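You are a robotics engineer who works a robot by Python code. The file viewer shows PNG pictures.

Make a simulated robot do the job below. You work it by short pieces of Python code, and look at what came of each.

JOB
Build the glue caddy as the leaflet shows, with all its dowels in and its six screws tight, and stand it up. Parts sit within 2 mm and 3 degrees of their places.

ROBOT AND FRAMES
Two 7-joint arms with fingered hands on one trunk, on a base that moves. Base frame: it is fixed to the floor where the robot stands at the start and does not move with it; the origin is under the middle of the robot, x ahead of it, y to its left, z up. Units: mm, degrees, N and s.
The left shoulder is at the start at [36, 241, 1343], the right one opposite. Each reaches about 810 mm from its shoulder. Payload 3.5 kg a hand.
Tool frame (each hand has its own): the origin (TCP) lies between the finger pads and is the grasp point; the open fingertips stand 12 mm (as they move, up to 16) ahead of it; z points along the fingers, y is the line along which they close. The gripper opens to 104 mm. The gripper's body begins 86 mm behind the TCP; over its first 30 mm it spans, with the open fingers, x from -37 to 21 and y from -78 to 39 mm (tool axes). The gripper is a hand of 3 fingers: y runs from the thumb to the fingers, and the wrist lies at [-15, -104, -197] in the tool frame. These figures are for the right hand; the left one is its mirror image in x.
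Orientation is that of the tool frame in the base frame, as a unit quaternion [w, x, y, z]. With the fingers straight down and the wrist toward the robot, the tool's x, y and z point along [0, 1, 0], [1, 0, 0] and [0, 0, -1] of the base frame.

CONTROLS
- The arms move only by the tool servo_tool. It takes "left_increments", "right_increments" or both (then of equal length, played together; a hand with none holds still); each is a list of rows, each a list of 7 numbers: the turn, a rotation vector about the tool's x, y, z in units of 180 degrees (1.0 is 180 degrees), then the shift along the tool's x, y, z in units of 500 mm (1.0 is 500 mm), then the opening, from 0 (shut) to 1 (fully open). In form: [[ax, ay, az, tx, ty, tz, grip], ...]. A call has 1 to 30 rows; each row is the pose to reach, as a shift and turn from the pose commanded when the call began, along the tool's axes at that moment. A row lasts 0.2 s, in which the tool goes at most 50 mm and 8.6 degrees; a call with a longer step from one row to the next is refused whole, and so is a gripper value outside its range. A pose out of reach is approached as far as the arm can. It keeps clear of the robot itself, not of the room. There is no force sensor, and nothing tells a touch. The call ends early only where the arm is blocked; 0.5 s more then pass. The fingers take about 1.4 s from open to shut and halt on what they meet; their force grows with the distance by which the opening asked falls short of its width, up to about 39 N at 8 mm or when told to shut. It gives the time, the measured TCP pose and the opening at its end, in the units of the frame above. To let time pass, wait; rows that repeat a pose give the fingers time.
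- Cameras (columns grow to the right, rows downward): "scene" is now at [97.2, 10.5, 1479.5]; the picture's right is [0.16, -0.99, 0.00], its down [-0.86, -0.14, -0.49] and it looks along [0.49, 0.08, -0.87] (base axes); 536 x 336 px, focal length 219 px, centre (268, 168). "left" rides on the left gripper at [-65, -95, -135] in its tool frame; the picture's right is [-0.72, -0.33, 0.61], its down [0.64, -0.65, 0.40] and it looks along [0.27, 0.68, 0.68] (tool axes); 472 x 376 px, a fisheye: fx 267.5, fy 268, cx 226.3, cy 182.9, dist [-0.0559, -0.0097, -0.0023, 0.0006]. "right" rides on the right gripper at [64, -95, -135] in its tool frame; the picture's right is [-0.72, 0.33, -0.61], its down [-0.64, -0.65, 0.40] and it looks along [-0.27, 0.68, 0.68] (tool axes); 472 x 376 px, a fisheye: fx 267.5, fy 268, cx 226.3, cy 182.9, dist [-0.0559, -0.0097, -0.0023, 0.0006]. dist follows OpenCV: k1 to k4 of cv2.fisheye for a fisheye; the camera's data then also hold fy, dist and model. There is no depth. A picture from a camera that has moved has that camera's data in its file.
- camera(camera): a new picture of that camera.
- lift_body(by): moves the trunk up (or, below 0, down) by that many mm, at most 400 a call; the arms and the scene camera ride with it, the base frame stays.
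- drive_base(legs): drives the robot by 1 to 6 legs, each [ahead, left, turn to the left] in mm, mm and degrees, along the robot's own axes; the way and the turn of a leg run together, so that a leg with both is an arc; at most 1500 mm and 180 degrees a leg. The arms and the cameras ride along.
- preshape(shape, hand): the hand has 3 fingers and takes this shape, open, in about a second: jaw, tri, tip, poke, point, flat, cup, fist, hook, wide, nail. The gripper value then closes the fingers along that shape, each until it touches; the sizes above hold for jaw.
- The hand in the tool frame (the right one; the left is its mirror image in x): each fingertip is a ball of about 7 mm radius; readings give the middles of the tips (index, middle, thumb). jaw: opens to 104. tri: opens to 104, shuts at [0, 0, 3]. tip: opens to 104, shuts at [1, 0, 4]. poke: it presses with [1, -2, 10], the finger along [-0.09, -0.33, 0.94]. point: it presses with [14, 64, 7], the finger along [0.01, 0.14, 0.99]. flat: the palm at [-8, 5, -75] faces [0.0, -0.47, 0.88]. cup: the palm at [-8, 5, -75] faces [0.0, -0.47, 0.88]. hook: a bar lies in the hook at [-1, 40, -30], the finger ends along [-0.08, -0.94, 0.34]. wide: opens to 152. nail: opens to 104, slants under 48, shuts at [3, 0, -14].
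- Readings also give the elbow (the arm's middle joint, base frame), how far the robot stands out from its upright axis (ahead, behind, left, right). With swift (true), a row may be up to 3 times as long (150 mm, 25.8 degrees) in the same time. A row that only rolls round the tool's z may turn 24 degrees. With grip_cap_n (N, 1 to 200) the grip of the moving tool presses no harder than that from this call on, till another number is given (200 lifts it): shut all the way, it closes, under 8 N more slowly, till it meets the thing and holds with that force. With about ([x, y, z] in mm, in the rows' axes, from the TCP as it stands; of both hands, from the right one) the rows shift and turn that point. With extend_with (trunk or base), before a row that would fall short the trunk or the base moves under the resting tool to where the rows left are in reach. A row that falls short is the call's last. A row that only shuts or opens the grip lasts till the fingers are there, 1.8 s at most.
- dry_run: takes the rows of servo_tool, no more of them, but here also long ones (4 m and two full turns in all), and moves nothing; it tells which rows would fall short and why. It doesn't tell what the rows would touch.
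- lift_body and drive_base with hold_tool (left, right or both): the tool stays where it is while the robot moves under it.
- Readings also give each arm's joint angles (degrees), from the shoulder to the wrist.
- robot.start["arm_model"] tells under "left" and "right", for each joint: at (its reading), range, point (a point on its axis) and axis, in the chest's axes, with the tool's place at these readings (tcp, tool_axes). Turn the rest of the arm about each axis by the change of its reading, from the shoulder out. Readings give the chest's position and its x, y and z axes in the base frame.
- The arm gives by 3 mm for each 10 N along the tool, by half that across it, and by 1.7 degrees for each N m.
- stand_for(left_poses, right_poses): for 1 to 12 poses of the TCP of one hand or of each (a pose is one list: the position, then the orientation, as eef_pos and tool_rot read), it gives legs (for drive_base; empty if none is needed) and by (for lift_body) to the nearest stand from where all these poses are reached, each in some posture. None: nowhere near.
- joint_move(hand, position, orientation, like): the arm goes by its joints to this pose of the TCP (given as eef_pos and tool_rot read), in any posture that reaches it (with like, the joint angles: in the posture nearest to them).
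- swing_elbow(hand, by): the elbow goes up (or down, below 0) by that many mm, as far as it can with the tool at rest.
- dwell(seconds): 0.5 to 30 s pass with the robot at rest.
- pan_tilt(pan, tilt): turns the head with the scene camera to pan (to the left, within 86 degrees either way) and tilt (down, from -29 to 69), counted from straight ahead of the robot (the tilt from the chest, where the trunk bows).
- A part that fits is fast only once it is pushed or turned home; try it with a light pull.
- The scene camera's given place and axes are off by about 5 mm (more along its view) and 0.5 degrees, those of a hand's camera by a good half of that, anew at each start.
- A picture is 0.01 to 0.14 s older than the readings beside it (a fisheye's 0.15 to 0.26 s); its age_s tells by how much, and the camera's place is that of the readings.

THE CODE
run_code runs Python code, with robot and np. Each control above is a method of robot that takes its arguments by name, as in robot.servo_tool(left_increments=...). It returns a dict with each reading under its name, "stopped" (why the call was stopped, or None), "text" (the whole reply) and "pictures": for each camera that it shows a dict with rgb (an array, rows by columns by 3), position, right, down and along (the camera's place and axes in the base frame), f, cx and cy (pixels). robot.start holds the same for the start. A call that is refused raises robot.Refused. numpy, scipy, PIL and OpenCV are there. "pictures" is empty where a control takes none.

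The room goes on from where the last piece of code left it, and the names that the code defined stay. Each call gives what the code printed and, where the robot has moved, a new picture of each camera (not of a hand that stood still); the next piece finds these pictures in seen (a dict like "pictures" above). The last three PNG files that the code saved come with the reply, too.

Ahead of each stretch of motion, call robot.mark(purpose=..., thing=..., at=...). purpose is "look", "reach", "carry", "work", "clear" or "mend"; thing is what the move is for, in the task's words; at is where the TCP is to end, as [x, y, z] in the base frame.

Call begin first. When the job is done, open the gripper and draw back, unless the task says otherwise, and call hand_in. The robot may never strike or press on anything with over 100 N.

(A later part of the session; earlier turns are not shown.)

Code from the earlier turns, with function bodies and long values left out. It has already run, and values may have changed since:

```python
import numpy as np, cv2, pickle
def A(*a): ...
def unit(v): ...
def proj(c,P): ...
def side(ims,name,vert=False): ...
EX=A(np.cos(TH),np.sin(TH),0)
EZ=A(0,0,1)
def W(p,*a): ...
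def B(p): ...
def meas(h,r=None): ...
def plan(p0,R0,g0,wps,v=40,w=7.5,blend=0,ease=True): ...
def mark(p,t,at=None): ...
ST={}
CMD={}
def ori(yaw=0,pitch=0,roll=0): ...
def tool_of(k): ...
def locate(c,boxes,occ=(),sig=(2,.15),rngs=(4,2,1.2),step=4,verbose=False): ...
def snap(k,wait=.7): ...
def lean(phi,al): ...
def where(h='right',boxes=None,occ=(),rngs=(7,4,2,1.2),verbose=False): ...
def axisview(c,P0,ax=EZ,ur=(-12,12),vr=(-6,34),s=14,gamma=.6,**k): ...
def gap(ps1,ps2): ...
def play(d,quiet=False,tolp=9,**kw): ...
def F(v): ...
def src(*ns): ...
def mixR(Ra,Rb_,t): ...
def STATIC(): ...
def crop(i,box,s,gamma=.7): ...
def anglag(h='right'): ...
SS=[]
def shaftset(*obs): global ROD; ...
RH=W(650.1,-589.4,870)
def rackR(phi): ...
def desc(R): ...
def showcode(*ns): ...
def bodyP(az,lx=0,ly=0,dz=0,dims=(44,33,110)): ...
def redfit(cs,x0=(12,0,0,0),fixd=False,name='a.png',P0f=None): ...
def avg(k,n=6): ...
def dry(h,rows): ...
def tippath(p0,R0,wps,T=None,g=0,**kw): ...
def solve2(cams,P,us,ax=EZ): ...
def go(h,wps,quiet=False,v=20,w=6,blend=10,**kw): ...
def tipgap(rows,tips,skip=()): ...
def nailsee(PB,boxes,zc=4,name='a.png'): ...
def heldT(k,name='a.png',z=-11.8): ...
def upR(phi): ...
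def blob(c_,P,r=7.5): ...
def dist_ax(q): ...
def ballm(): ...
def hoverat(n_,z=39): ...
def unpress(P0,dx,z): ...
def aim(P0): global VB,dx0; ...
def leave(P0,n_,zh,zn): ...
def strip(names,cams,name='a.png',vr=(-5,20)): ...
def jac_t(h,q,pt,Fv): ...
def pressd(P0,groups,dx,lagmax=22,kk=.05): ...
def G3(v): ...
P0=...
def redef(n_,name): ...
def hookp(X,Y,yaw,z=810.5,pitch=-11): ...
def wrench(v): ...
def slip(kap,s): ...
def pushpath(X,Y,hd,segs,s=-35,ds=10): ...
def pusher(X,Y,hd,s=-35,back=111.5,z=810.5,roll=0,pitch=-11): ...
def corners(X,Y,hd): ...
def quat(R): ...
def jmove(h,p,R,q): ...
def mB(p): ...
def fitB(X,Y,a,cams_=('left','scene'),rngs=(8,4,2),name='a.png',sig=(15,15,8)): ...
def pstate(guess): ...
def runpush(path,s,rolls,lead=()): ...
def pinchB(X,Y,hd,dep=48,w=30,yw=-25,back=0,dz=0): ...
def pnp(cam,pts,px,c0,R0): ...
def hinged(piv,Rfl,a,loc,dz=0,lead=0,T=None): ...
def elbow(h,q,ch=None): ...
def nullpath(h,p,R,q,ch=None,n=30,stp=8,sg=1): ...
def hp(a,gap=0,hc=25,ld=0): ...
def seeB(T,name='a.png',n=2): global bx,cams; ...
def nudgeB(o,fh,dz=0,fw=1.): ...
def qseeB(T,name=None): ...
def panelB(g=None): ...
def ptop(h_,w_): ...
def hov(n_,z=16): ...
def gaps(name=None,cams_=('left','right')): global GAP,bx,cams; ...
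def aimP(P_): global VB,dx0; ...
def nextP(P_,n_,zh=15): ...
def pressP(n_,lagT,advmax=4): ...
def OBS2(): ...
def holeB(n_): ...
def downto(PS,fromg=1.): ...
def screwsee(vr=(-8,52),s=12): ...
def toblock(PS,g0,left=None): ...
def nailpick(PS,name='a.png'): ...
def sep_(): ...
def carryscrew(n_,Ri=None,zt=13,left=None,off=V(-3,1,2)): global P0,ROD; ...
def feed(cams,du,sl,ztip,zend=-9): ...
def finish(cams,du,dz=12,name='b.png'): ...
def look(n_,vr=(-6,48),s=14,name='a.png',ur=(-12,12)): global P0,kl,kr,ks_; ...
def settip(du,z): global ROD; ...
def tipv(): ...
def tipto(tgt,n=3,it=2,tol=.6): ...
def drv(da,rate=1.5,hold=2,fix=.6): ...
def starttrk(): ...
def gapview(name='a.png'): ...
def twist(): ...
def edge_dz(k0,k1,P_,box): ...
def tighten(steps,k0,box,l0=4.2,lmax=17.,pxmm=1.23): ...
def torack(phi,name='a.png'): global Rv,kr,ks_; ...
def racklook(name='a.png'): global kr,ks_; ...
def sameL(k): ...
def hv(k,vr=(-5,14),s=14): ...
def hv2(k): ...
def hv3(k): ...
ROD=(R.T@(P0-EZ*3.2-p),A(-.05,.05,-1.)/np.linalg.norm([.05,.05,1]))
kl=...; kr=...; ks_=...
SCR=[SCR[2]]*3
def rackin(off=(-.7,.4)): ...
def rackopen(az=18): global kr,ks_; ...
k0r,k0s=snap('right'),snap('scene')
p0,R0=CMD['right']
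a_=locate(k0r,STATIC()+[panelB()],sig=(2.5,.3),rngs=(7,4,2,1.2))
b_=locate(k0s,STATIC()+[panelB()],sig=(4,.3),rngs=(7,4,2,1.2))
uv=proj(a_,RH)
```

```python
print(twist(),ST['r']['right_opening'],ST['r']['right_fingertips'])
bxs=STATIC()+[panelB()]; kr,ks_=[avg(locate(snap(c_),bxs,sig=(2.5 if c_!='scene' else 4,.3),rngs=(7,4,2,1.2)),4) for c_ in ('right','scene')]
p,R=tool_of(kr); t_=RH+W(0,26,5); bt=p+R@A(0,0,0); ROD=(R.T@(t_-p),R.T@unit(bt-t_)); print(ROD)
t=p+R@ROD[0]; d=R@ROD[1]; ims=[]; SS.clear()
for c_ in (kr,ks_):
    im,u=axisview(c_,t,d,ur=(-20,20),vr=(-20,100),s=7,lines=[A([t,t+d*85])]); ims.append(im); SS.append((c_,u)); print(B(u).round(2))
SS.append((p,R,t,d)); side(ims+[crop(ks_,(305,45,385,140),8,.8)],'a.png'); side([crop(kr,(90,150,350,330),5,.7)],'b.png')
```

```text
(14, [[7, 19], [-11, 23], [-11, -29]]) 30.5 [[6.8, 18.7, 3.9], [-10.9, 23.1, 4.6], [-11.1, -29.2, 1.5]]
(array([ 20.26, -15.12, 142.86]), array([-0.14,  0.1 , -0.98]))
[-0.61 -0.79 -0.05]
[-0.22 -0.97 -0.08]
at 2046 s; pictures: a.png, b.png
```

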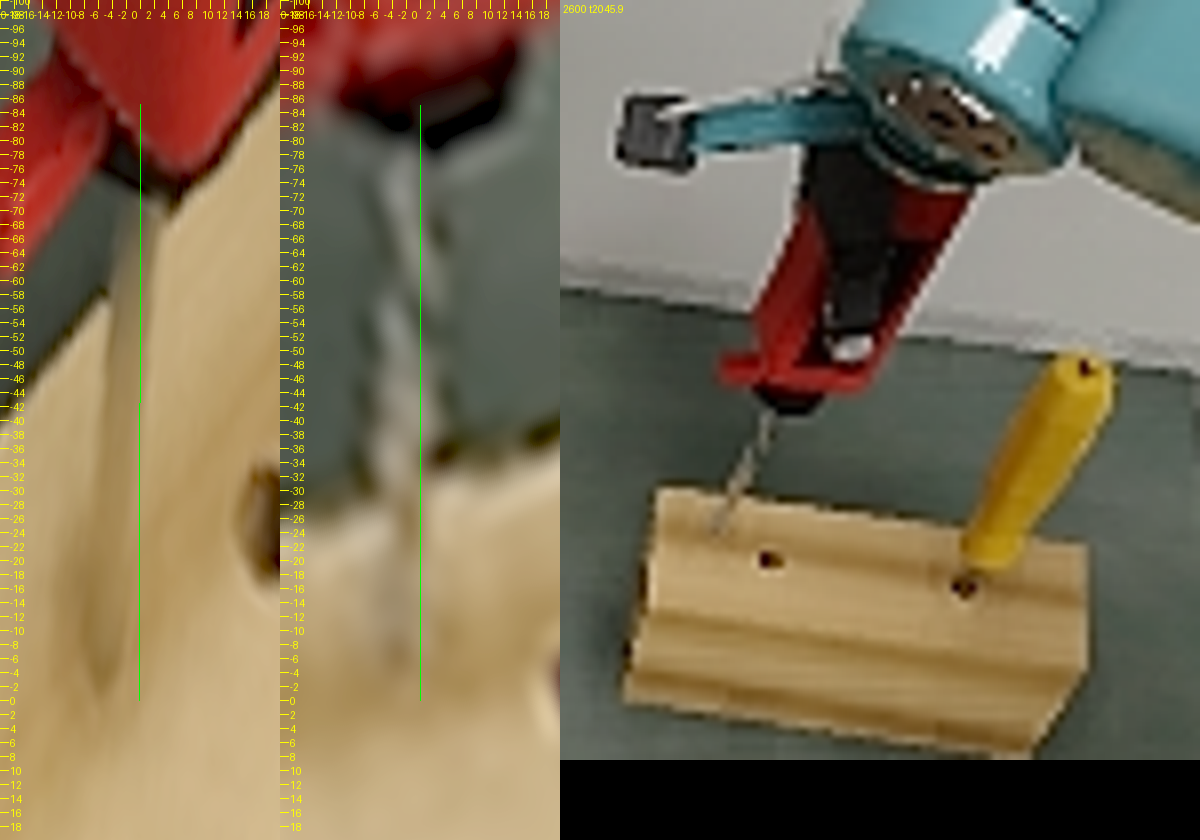

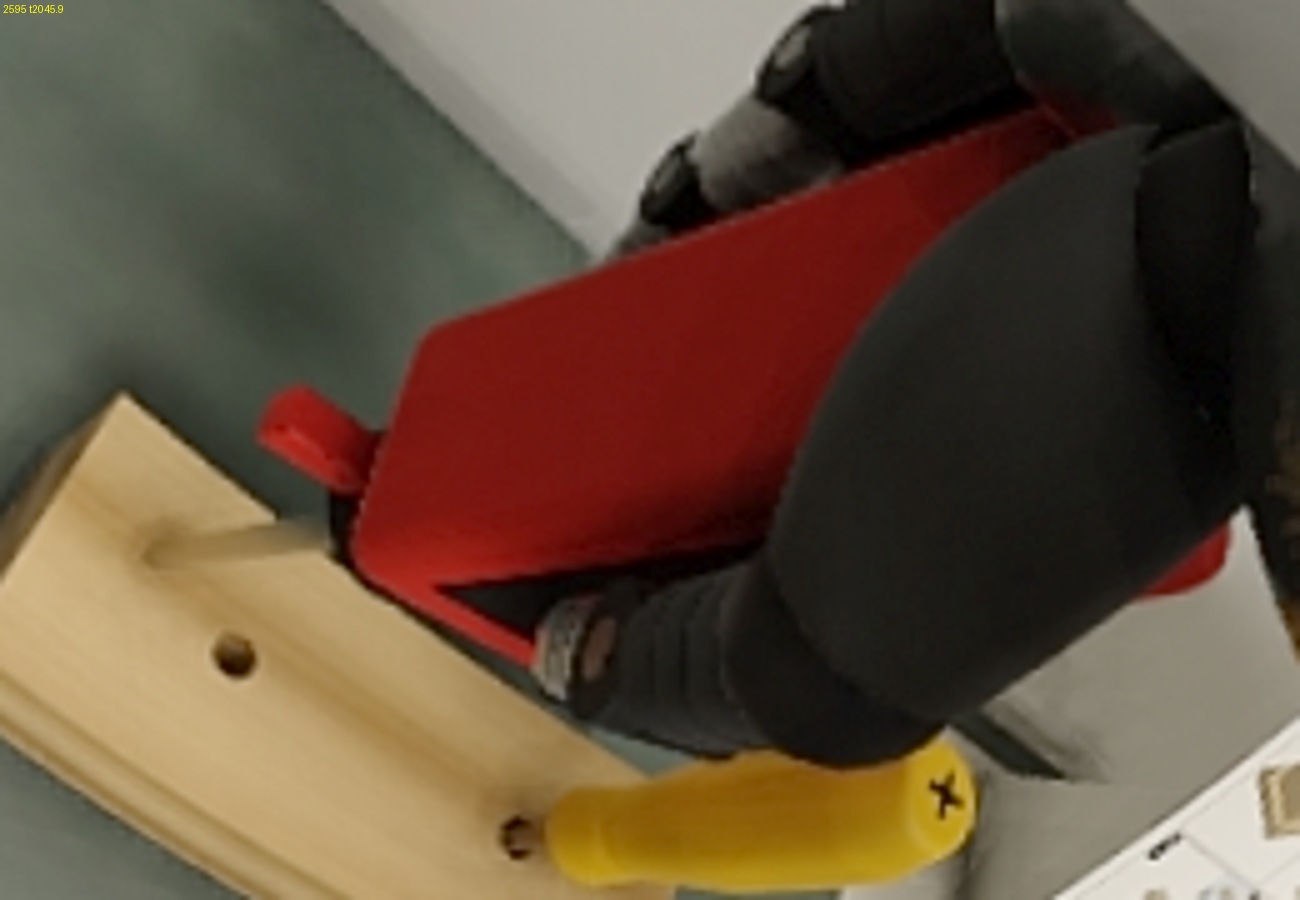

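```python
t,d=shaftset((-5.3,.8,1),(-3.8,-1.3,4)); print(B(t-RH),B(d))
Rv=rackR(4); p0,R0=CMD['right']; VOx=tool_of(kr)[0]-p0; t0=p0+R0@ROD[0]
rows=tippath(p0,R0,[(t0+EZ*8,R0,0),(RH-VOx+EZ*12,Rv,0)],v=9,w=3,blend=6); d1=dry('right',rows+[(rows[-1][0]-EZ*78,Rv,0)]); print(len(rows),d1,desc(Rv)); assert d1=='ok'
mark('mend','driver',rows[-1][0]); play({'right':rows+rows[-1:]},quiet=True,grip_cap_n=20); t=racklook('a.png')
```

```text
ROD [ 23.6 -11.3 142.2] [-0.15  0.01 -0.99]
[ 3.84 29.34  5.72] [-0.07 -0.1   0.99]
7 ok y az 4 el 0 | z az -84 tilt 9
tip-hole [-2.2  0.4 14.2] dir [ 0.01 -0.    1.  ] (22, [[6, 17], [-11, 24], [-17, -28]])
[array([-0.66, -0.75,  0.  ]), array([-0.19, -0.98,  0.  ])]
at 2048 s; pictures: scene, right, a.png
```

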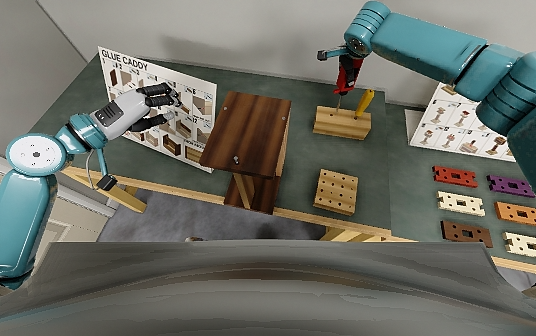

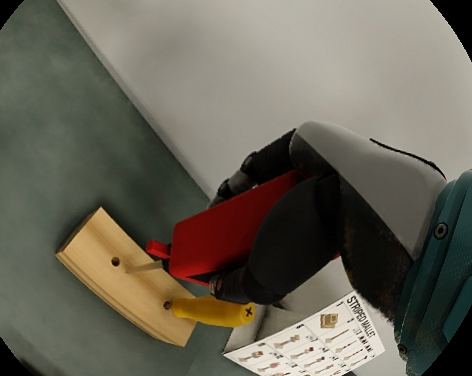

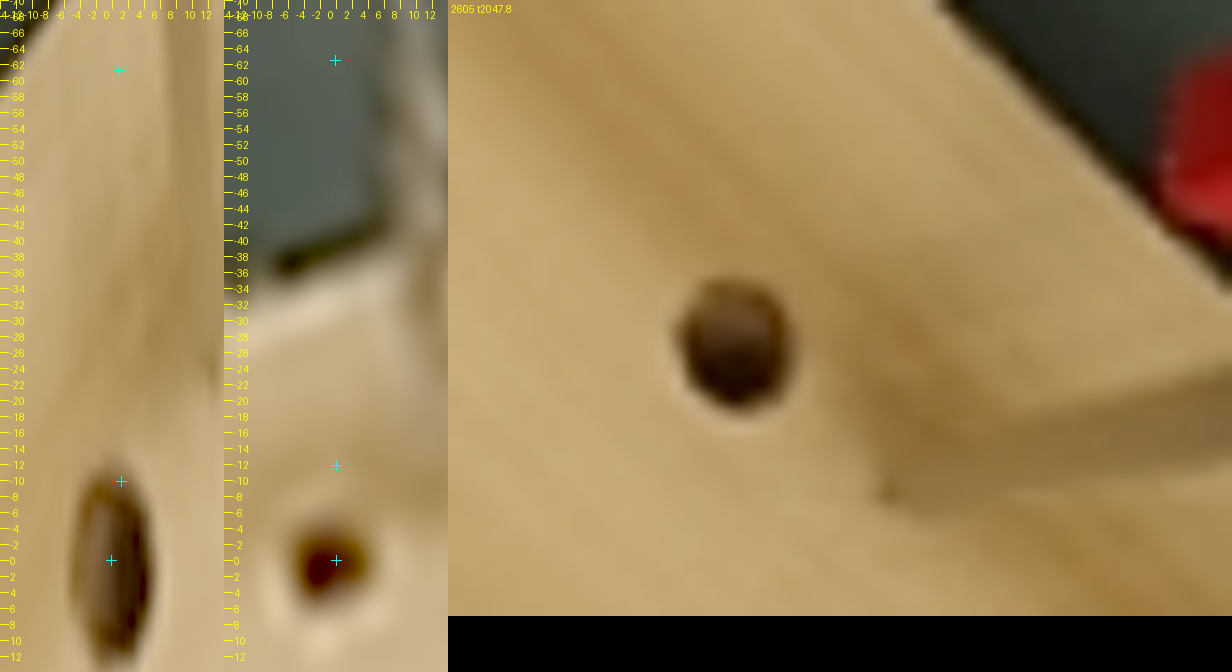

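```python
p0,R0=CMD['right']; mark('mend','driver',p0+W(1,12,0))
play({'right':[(p0+W(1,12,0)*f_,R0,0) for f_ in (.2,.6,.9,1,1,1)]},quiet=True,grip_cap_n=200); print(twist())
p,R=tool_of(kr); ROD=(R.T@(RH+W(-1,-13,12)-p),ROD[1])
def racklook2(name='a.png'):
    global kr,ks_
    bxs=STATIC()+[panelB()]; kr,ks_=[avg(locate(snap(c_),bxs,sig=(2.5 if c_!='scene' else 4,.3),rngs=(7,4,2,1.2)),4) for c_ in ('right','scene')]
    p,R=tool_of(kr); t=p+R@ROD[0]; print('model tip-hole',B(t-RH).round(1),twist(),ST['r']['right_opening'])
    ims=[axisview(c_,RH,EZ,ur=(-20,20),vr=(-14,90),s=7,pts=[t,RH]) for c_ in (kr,ks_)]; print([B(u_).round(2) for _,u_ in ims],[B(unit(RH-c_['position'])).round(2) for c_ in (kr,ks_)]); uv=proj(kr,RH)
    side([i_ for i_,_ in ims]+[crop(kr,(int(uv[0]-20),int(uv[1]-24),int(uv[0]+56),int(uv[1]+24)),12,.8)],name); return t
t=racklook2()
```

```text
(29, [[8, 13], [-10, 23], [-24, -26]])
model tip-hole [-0.1 -2.  11.9] (29, [[8, 13], [-10, 23], [-24, -26]]) 21.6
[array([-0.71, -0.71,  0.  ]), array([-0.19, -0.98,  0.  ])] [array([ 0.29, -0.29, -0.91]), array([ 0.67, -0.13, -0.73])]
at 2049 s; pictures: scene, right, a.png
```

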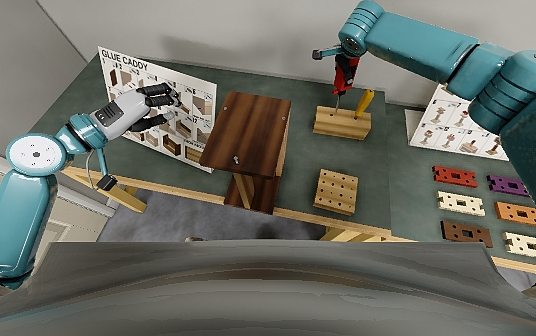

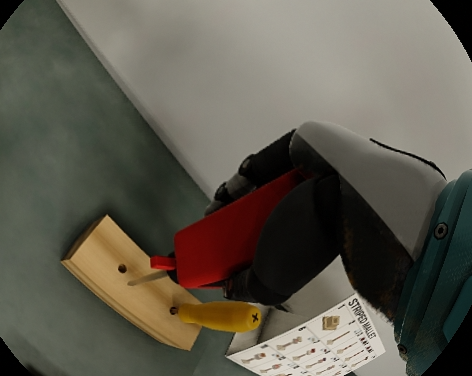

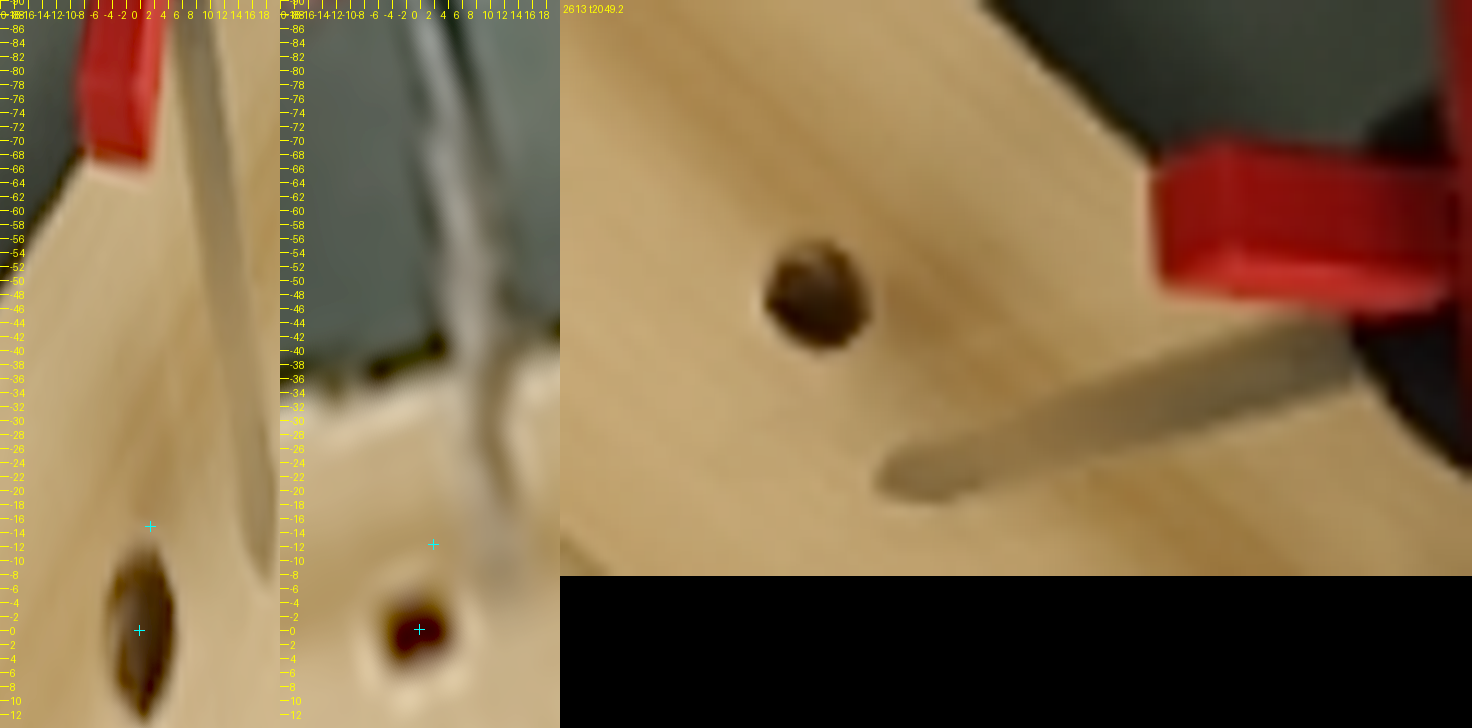

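```python
def rodfrom(obs,prior=None,wp=.25):
    """obs per camera (kr,ks_): (u_tip,v_tip,u_hi,v_hi) in strips about RH"""
    global ROD
    p,R=tool_of(kr); Ms=[];bs=[];ns=[]
    for c_,(u0,v0,u1,v1) in zip((kr,ks_),obs):
        u=axisview(c_,RH,EZ,ur=(-2,2),vr=(-2,2),s=2,pts=[])[1]; o=c_['position']; r0=unit(RH+u*u0+EZ*v0-o); r1=unit(RH+u*u1+EZ*v1-o); n=unit(np.cross(r0,r1)); w=np.cross(n,r0); ns.append(n)
        Ms+= [n,w*.6]; bs+=[n@o,w@o*.6]
    t=np.linalg.lstsq(A(Ms),A(bs),rcond=None)[0]; d=unit(np.cross(*ns)); d=d*np.sign(d[2])
    if prior is not None:
        dp=R@prior[1]; M=A(ns+list(np.eye(3)*wp)); d=unit(np.linalg.lstsq(M,np.r_[0,0,dp*wp],rcond=None)[0])
    ROD=(R.T@(t-p),R.T@d); print('ROD',ROD[0].round(1),ROD[1].round(3),'tip-hole',B(t-RH).round(1),B(d).round(2)); return t
t=rodfrom(((17.9,5,7.4,80),(12.8,4,3.2,80)),prior=(None,A(-.06,.08,-.99)))
Rv=rackR(4); p0,R0=CMD['right']; VOx=tool_of(kr)[0]-p0
rows=tippath(p0,R0,[(RH-VOx+EZ*9,Rv,0)],v=7,w=3,blend=6); d1=dry('right',rows+[(rows[-1][0]-EZ*78,Rv,0)]); print(len(rows),d1,desc(Rv)); assert d1=='ok'
mark('mend','driver',rows[-1][0]); play({'right':rows+rows[-1:]},quiet=True); t=racklook2()
```

```text
ROD [  3.5 -26.2 142.9] [-0.04  0.08 -1.  ] tip-hole [-14.9  -9.5  16.5] [0.07 0.12 0.99]
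5 ok y az 4 el 4 | z az -24 tilt 5
model tip-hole [-1.2  0.4  9.8] (30, [[6, 14], [-10, 23], [-19, -28]]) 21.5
[array([-0.6, -0.8,  0. ]), array([-0.19, -0.98,  0.  ])] [array([ 0.31, -0.23, -0.92]), array([ 0.67, -0.13, -0.73])]
at 2051 s; pictures: scene, right, a.png
```

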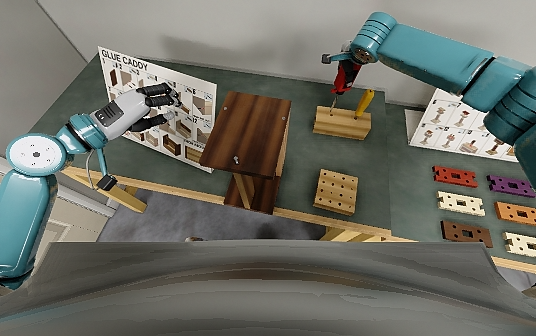

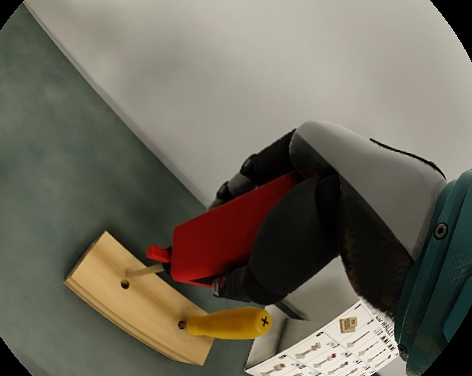

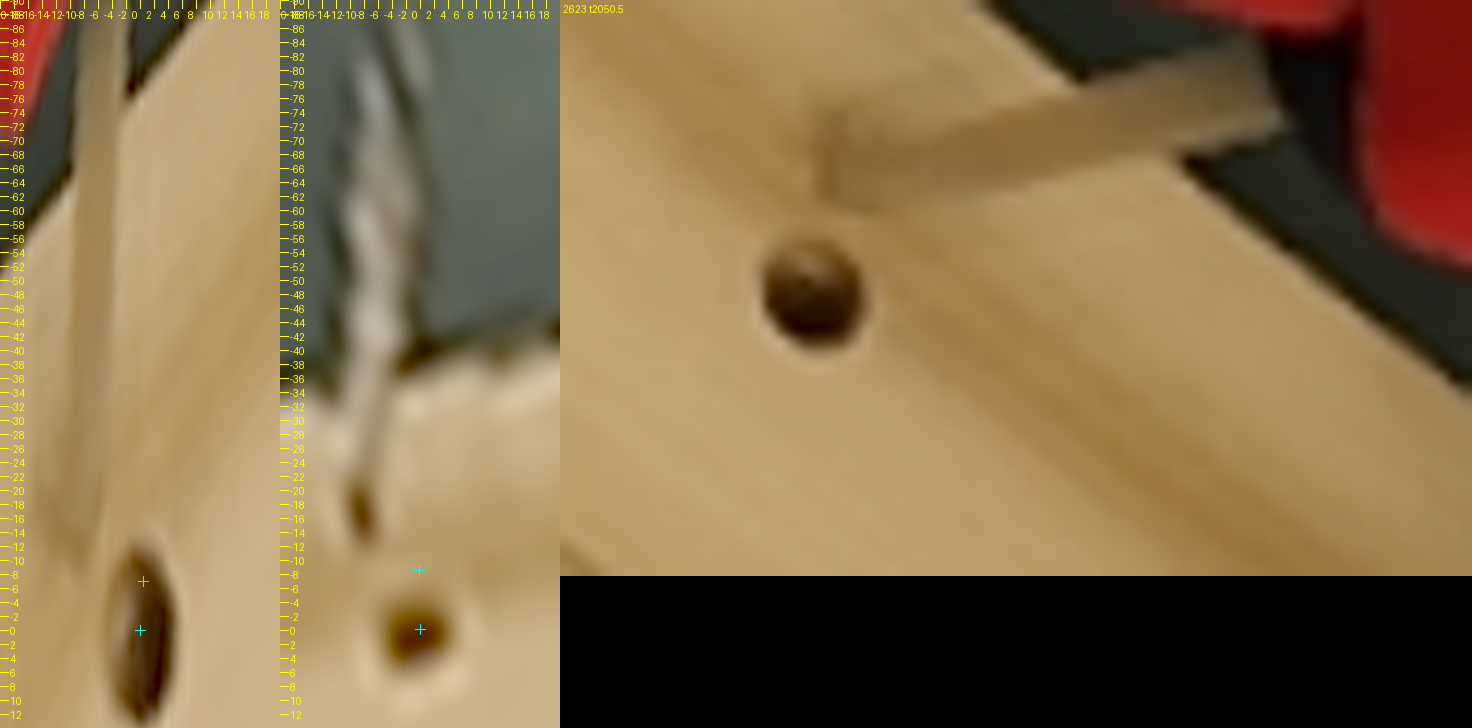

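```python
t=rodfrom(((-8.6,9,-5.3,80),(-7.9,11.5,-4.5,80)),prior=(None,ROD[1])); thx=lambda: ST['r']['right_fingertips'][2][0]; th0=thx(); VOm=tool_of(kr)[0]-meas('right')[0]; Rk=tool_of(kr)[1]@meas('right')[1].T
def tipm(dirw=W(.45,.9,0)):
    p,R=meas('right'); return p+VOm+Rk@R@ROD[0]+dirw*2*(thx()-th0)
def feelin(dirw=W(.45,.9,0),tries=3):
    for tr in range(tries):
        for i in range(4):
            e=tipm(dirw)-(RH+EZ*3); pc,Rc=CMD['right']
            if np.linalg.norm(e*A(1,1,.5))<2.2: break
            play({'right':[(pc-e*f_*(1 if i==0 else .8),Rc,0) for f_ in (.6,1)]},quiet=True); print('   step',B(tipm(dirw)-RH).round(1),thx())
        pc,Rc=CMD['right']; l0=(meas('right')[0]-pc)[2]; dz=(tipm(dirw)-RH)[2]+7
        play({'right':[(pc-EZ*dz*f_,Rc,0) for f_ in (.6,1)]},quiet=True,tolp=40); z=(tipm(dirw)-RH)[2]; ld=(meas('right')[0]-CMD['right'][0])[2]-l0; print('probe',B(tipm(dirw)-RH).round(1),'load',round(ld,1),thx())
        if ld<2.5: return True
        play({'right':[(pc,Rc,0)]},quiet=True,tolp=40)
    return False
def rackdown():
    p0,R0=CMD['right']; play({'right':[(p0-EZ*z,R0,0) for z in (5,11)]},quiet=True,tolp=40)
    lag=B(meas('right')[0]-CMD['right'][0]); print('lag',lag.round(1),twist()); assert lag[2]<8
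    play({'right':[(p0-EZ*z,R0,0) for z in (22,34,44,51,54)]},quiet=True,grip_cap_n=20)
    lag=B(meas('right')[0]-CMD['right'][0]); k,p,R=where('right',STATIC()+[panelB()]); tz=B(p+R@ROD[0]); print('lag',lag.round(1),twist(),'tip',tz.round(1)); assert lag[2]<10 and tz[2]<818
mark('mend','driver',CMD['right'][0]-EZ*70)
if feelin(): rackdown(); v=rackopen()
else: racklook2()
```

```text
ROD [  9.7 -19.4 145.4] [-0.09  0.05 -0.99] tip-hole [5.4 6.9 7.6] [-0.02 -0.05  1.  ]
   step [0.7 0.  4. ] -18.7
probe [ 1.7 -0.2 -8. ] load -1.0 -18.7
lag [2.8 1.2 2.6] (30, [[6, 14], [-10, 23], [-18, -28]])
LAG right [ 0.91  4.52 12.4 ] t: 2054.3
lag [ 0.9  4.5 12.4] (16, [[8, 17], [-11, 23], [-13, -29]]) tip [ 649.8 -586.1  819.1]
Traceback (most recent call last):
  File "code987", line 21, in <module>
    if feelin(): rackdown(); v=rackopen()
                 ~~~~~~~~^^
  File "code987", line 19, in rackdown
    lag=B(meas('right')[0]-CMD['right'][0]); k,p,R=where('right',STATIC()+[panelB()]); tz=B(p+R@ROD[0]); print('lag',lag.round(1),twist(),'tip',tz.round(1)); assert lag[2]<10 and tz[2]<818
                                                                                                                                                                     ^^^^^^^^^^^^^^^^^^^^^^^
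AssertionError
at 2054 s; pictures: scene, right
```

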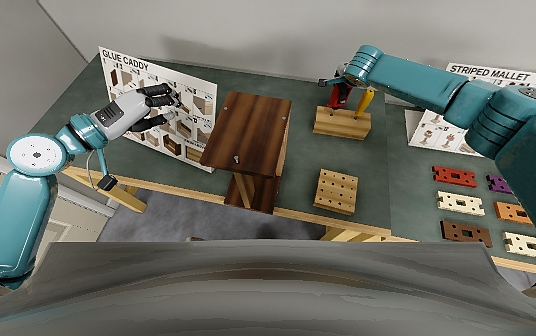

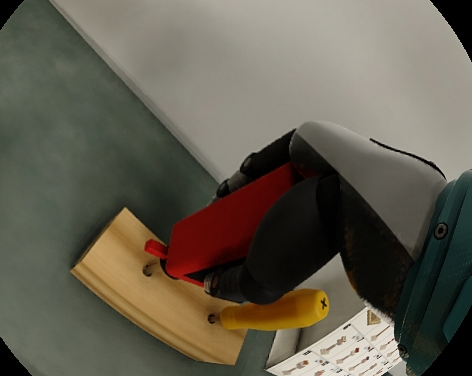

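```python
def rackopen(az=18,up=0):
    global kr,ks_
    p0,R0=CMD['right']; p0=p0+EZ*up; mark('clear','driver',p0+EZ*30)
    Rt_=lean(az,0); pup=W(650.3,-588,958)+EZ*32-W(2,2,3.5)
    rows=[(p0,R0,0),(p0,R0,.4),(p0,R0,.55),(p0,R0,.72)]+plan(p0,R0,.72,[(pup,Rt_,.75)],v=12,w=6)
    assert dry('right',rows)=='ok'
    play({'right':rows},quiet=True,grip_cap_n=20)
    kr=avg(locate(snap('right'),STATIC()+[panelB()],sig=(2.5,.3),rngs=(7,4,2,1.2)),3); ks_=avg(locate(snap('scene'),STATIC()+[panelB()],sig=(4,.5),rngs=(7,4,2,1.2)),3)
    v=redfit([kr,ks_],(az+8,0,0,0),name='b.png'); print(v); return v
v=rackopen(16,up=6)
```

```text
az,leanX,leanY,dz,dims [ 32.9   0.9  -1.4   0.2  48.2  36.9 113.8] [87, 15]
[ 32.88   0.94  -1.35   0.2   48.17  36.89 113.75]
at 2058 s; pictures: scene, right, b.png
```

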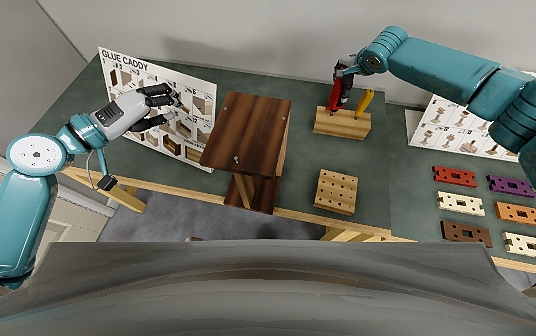

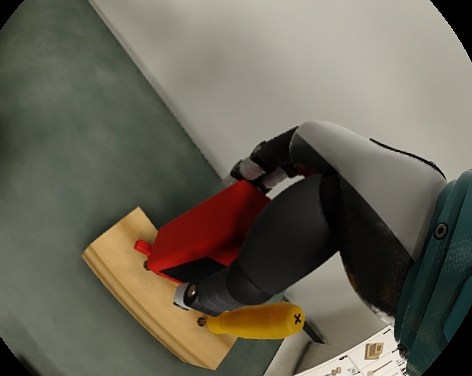

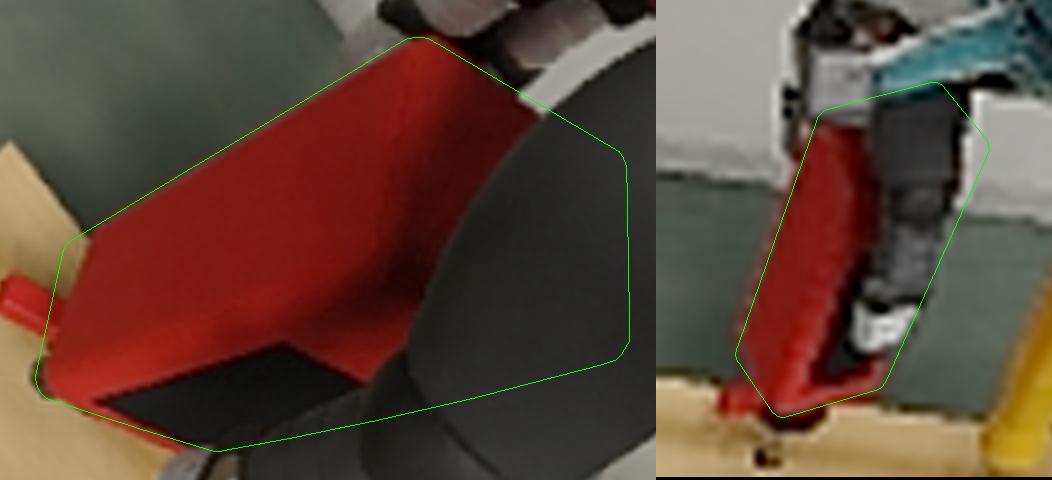

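```python
def regrip(az,v,nxt):
    global ROD,kr,ks_
    dl=(A(bodyP(*v[:4])).mean(0)-A(bodyP(27.35,.35,1.14,v[3])).mean(0))*A(1,1,0); print('delta',B(dl).round(1))
    Rt_=lean(az,0); VO=tool_of(kr)[0]-CMD['right'][0]; pg=W(650.9,-587.3,957)+dl-Rt_[:,0]*2.0-VO
    ps=plan(*CMD['right'],.75,[(pg+EZ*14,Rt_,.64),(pg,Rt_,.52)],v=9,w=6,blend=4); assert dry('right',ps)=='ok'
    mark('reach','driver',pg); play({'right':ps},grip_cap_n=8,quiet=True)
    k,p,R=where('right',STATIC()+[panelB()]); e=(p-(pg+VO)); print('err',B(e)); pg=pg-e*A(.6,.6,1)
    play({'right':[(pg,Rt_,.5)]+[(pg,Rt_,0)]*4},grip_cap_n=8,quiet=True); print(ST['r']['right_opening'],ST['r']['right_fingertips'])
    l0=B(meas('right')[0]-CMD['right'][0])[2]
    play({'right':[(pg-EZ*3,Rt_,0),(pg-EZ*6,Rt_,0),(pg-EZ*6,Rt_,0)]},quiet=True); l1=B(meas('right')[0]-CMD['right'][0])[2]; print('seated',l0,l1)
    play({'right':[(pg-EZ*4,Rt_,0)]*3},grip_cap_n=28,quiet=True); print(ST['r']['right_opening'],twist()); assert abs(twist()[0])<14 and ST['r']['right_opening']>26
    ROD=(A([-1.,-2,152.]),A([0,0,-1.])); Rd_=ori(75); pe=holeB(nxt)+EZ*30-Rd_@ROD[0]-W(2.3,2.3,2); mark('carry','driver',pe)
    p0=CMD['right'][0]; p1=pg+EZ*95
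    rows=plan(p0,Rt_,0,[(p1,Rt_,0)],v=24)+plan(p1,Rt_,0,[(p1+EZ*175-EX*30,mixR(Rt_,Rd_,.3),0),(pe+EZ*24+W(45,-60,0),mixR(Rt_,Rd_,.85),0),(pe,Rd_,0)],v=32,w=6,blend=30)
    d1=dry('right',rows+[(pe-EZ*50,Rd_,0)]); tc=min(min(o.dist(A([r_[0]+r_[1]@ROD[0]]))[0] for o in OBS2()+SCR if o.name not in('red','rack')) for r_ in rows[5:-2]); g_=gap([(*CMD['left'],.2)],[(pe-EZ*45,Rd_,.4)]); print(len(rows),d1,tc,g_); assert d1=='ok' and tc>11 and g_[0]>20
    play({'right':rows+rows[-1:]},quiet=True,grip_cap_n=28)
regrip(29,v,'sH'); t,d=look('sH',vr=(-6,70),s=10)
```

```text
delta [ 1.7 -7.3  0. ]
err [ 0.61 -0.48  1.12]
38.1 [[6.0, 26.2, 3.5], [-10.7, 26.7, 4.1], [0.4, -26.3, 3.2]]
seated 2.7838791702544086 7.583879170254363
32.8 (-1, [[7, 24], [-10, 24], [0, -26]])
28 ok 25.520208448495893 (110, 0, 'fing', 'fing')
model tip [-1.9 -2.7 31.3] dir [0.   0.01 1.  ] lag [-2.5 -0.7  3.6] vis-cmd [-4.1  0.4  3.3] ang [-0.2  0.1  0.2] [[7.0, 24.0], [-10.3, 23.8], [1.0, -26.0]]
   right u [-0.67 -0.75  0.  ] cam [ 83. -74. 318.]
   left u [ 0.9  -0.43  0.  ] cam [ 94. 198.  40.]
at 2069 s; pictures: scene, right, a.png
```

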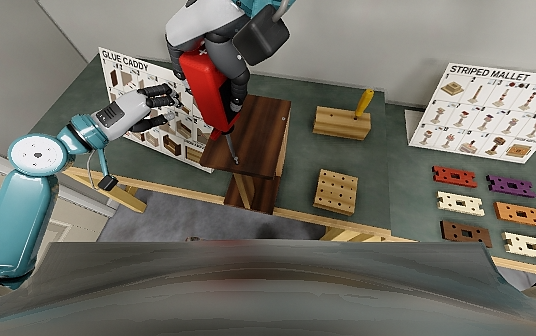

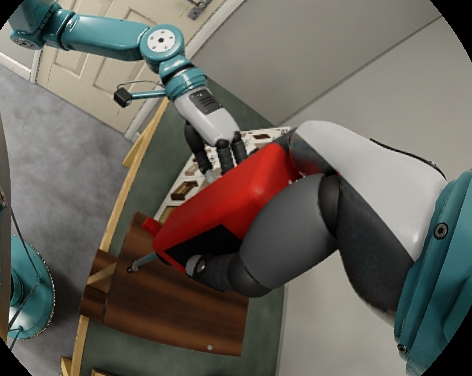

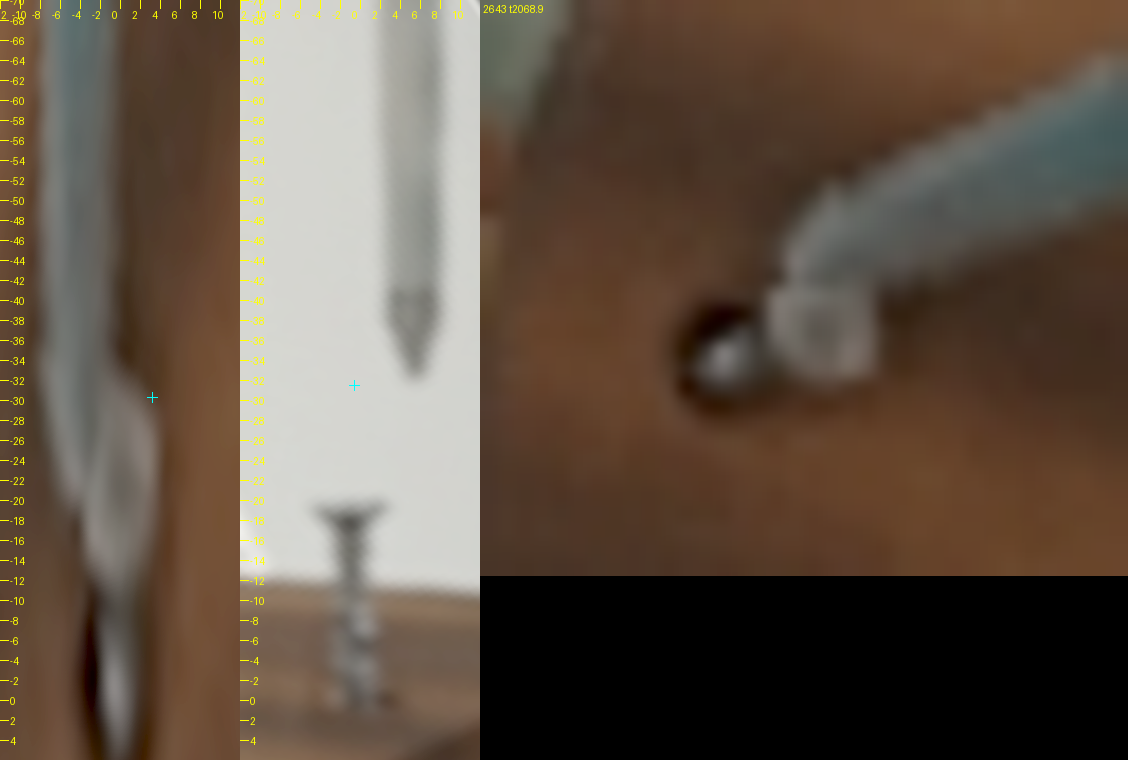

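```python
settip((-4.3,5.5),32); HD=P0+solve2((kr,kl),P0,(.2,-.9))+EZ*19.5; print('head',F(HD-P0))
mark('work','screw',HD+EZ*150); tipto(HD+EZ*2.5,n=4,it=3); t,d=look('sH',vr=(-4,40),s=16)
```

```text
ROD [  7.5  -1.1 151.3]
head [-0.79  0.44 19.5 ]
tip err [-0.3  0.2 -0.5]
model tip [-1.   0.6 21.5] dir [0. 0. 1.] lag [-2.1  1.2  4. ] vis-cmd [-3.1  2.   3. ] ang [-0.2  0.1  0.2] [[6.5, 23.8], [-11.0, 24.5], [0.9, -25.7]]
   right u [-0.7  -0.71  0.  ] cam [ 76. -74. 307.]
   left u [ 0.9  -0.43  0.  ] cam [ 94. 198.  40.]
at 2072 s; pictures: scene, right, a.png
```

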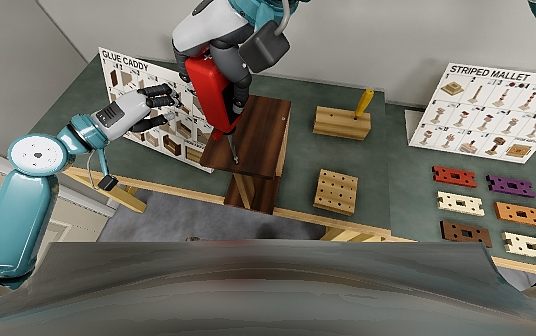

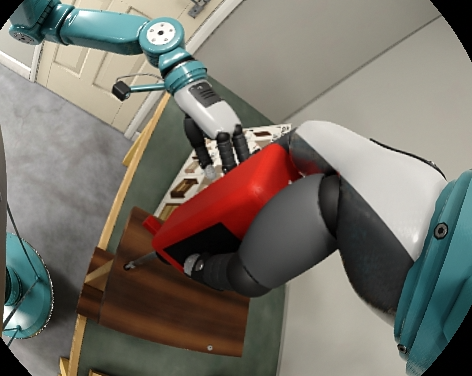

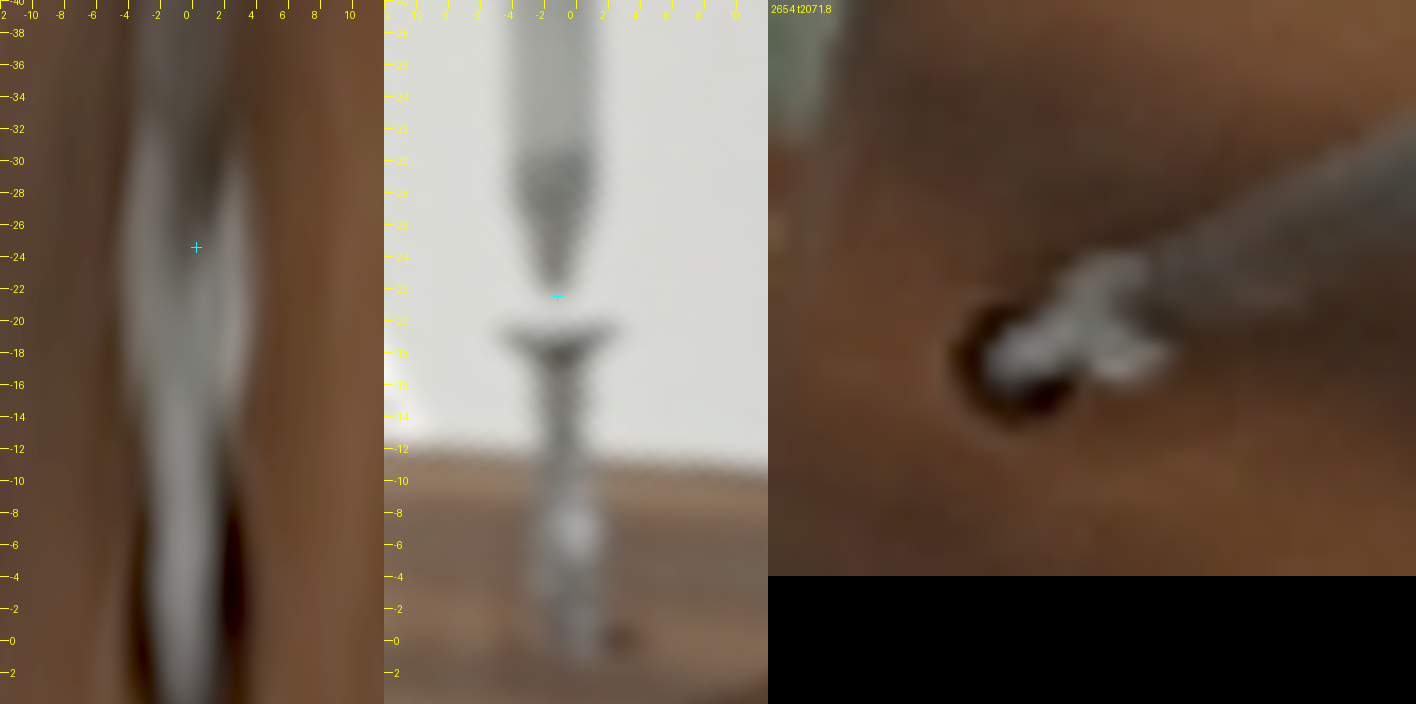

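View /tmp

```text
4.0K	/tmp
```

View /home

```text
12K	/home
4.0K	/home/agent
4.0K	/home/setup
```

```python
import io,contextlib,traceback,textwrap
def cap_(f,*a,**k):
    s_=io.StringIO()
    with contextlib.redirect_stdout(s_): r_=f(*a,**k)
    return r_,s_.getvalue()
LG=[]; fr=[]; kl0=kl
try:
    starttrk(); mark('work','screw',CMD['right'][0]-EZ*46); fr.append(snap('left'))
    def stp(da,**k):
        (dn,ld),_=cap_(drv,da,**k); fr.append(snap('left')); tw=twist(); LG.append(f"{da:.1f}: dn {dn:.1f} ld {ld:.1f} tw {tw[0]} th {tw[1][2][0]} az {anglag('right')[2]:.1f}"); return dn,ld
    bad=lambda: abs(twist()[0])>42 or abs(twist()[1][2][0])>29
    dn,ld=stp(6.5,rate=2,hold=1,fix=0); dn,ld=stp(6); dn,ld=stp(5); ok=ld>2.5; still=0
    for i in range(17):
        if not ok or bad() or still>=2 or dn>36: break
        da=4. if ld<11 else float(np.clip(18.8-ld,.6,2.5)); d0=dn; l_=ld
        dn,ld=stp(da,fix=.6 if ld<13 else .3)
        if ld<2.5 or ld<l_-6: ok=False
        still=still+1 if (ld>17.5 and dn-d0<.6) else 0
        if ld>20: break
    pc,Rc=CMD['right']; e=max(0,ld-2.5)
    if e>0: play({'right':[(pc+EZ*e*f_,Rc,0) for f_ in (.35,.7,1)]},quiet=True,tolp=40)
    fr.append(avg(snap('left'),3)); LG.append(f"ok {ok} eased {twist()}")
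except Exception: LG.append(traceback.format_exc()[-500:])
try:
    sel=fr[:1]+fr[1:-9][::2]+fr[-9:] if len(fr)>10 else fr
    kr=avg(snap('right'),2); uv=proj(kr,P0)
    side([axisview(sameL(k),P0,EZ,ur=(-6,6),vr=(-6,26),s=8,pts=[])[0] for k in sel[-15:]]+[crop(kr,(int(uv[0]-16),int(uv[1]-16),int(uv[0]+16),int(uv[1]+16)),8,.7)],'a.png')
except Exception: LG.append(traceback.format_exc()[-300:])
TXT=''
try:
    for n in ('hT','tiprow','tipframe','tipboxes','tiphand','drive','relto','OBS2','worst'): TXT+=cap_(src,n)[1].strip()+'\n'
    PCS={}
    for n in range(590,954):
        try: s_=cap_(showcode,n)[1]
        except Exception: continue
        if 'hT(' in s_: PCS[n]=s_
    LG.append(str([(n,len(s_),'play(' in s_) for n,s_ in PCS.items()]))
    T2=''.join(PCS[n] for n in [n for n in PCS if 'play(' in PCS[n]][-5:])
    open('/tmp/x.txt','w').write(TXT+T2)
    from PIL import Image as Im_,ImageDraw as ID_,ImageFont as IF_
    def txtpng(T,name):
        ls=[l2 for l in T.split('\n') for l2 in (textwrap.wrap(l,215,drop_whitespace=False,subsequent_indent='        ~') or [''])][:80]
        try: ft_=IF_.load_default(size=14)
        except Exception: ft_=IF_.load_default()
        im=Im_.new('RGB',(1500,16*len(ls)+8),'white'); d_=ID_.Draw(im)
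        for i,l in enumerate(ls): d_.text((4,4+16*i),l,fill='black',font=ft_)
        im.save(name)
    txtpng(T2,'b.png')
except Exception: LG.append(traceback.format_exc()[-400:])
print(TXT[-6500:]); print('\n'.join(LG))
```

```text
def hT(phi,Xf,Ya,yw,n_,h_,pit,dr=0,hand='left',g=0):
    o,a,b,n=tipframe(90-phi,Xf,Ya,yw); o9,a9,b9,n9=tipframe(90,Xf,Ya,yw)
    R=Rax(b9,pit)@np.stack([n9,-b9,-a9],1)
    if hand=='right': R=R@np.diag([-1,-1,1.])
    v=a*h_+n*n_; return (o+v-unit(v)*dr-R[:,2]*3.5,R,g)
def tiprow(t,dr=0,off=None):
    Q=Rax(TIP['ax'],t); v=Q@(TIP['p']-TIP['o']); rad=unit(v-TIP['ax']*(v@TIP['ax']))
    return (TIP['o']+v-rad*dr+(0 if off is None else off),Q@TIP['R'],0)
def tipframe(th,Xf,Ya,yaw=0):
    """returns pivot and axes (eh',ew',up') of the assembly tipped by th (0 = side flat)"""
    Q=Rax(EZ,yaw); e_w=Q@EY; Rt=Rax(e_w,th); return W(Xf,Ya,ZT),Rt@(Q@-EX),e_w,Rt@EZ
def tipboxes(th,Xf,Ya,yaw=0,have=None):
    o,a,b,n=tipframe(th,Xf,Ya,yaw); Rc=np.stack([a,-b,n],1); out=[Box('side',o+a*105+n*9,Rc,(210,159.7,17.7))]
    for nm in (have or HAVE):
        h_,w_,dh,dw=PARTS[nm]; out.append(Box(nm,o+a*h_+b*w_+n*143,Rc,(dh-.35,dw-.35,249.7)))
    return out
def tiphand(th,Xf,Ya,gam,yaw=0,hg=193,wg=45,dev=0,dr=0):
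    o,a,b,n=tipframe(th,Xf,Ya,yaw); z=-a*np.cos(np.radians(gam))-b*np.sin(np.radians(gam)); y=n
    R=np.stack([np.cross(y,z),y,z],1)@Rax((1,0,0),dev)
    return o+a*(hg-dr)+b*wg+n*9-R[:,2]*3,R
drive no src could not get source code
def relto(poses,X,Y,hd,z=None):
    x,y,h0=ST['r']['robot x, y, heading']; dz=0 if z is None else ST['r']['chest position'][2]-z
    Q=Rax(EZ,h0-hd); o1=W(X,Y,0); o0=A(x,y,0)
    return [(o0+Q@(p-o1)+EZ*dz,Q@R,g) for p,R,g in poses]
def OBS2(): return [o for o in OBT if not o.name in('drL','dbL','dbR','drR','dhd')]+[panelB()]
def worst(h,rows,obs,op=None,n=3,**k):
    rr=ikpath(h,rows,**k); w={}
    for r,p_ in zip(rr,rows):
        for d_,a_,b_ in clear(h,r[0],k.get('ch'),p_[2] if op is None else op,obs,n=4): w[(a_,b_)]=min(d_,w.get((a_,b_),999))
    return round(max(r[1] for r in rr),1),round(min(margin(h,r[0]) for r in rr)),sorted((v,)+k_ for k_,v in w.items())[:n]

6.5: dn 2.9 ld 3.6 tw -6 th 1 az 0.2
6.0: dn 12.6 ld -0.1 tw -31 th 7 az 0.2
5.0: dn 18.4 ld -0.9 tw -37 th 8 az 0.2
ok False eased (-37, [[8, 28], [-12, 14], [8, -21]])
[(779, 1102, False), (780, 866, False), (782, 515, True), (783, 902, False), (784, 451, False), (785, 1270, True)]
at 2077 s; pictures: scene, right, a.png, b.png
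```

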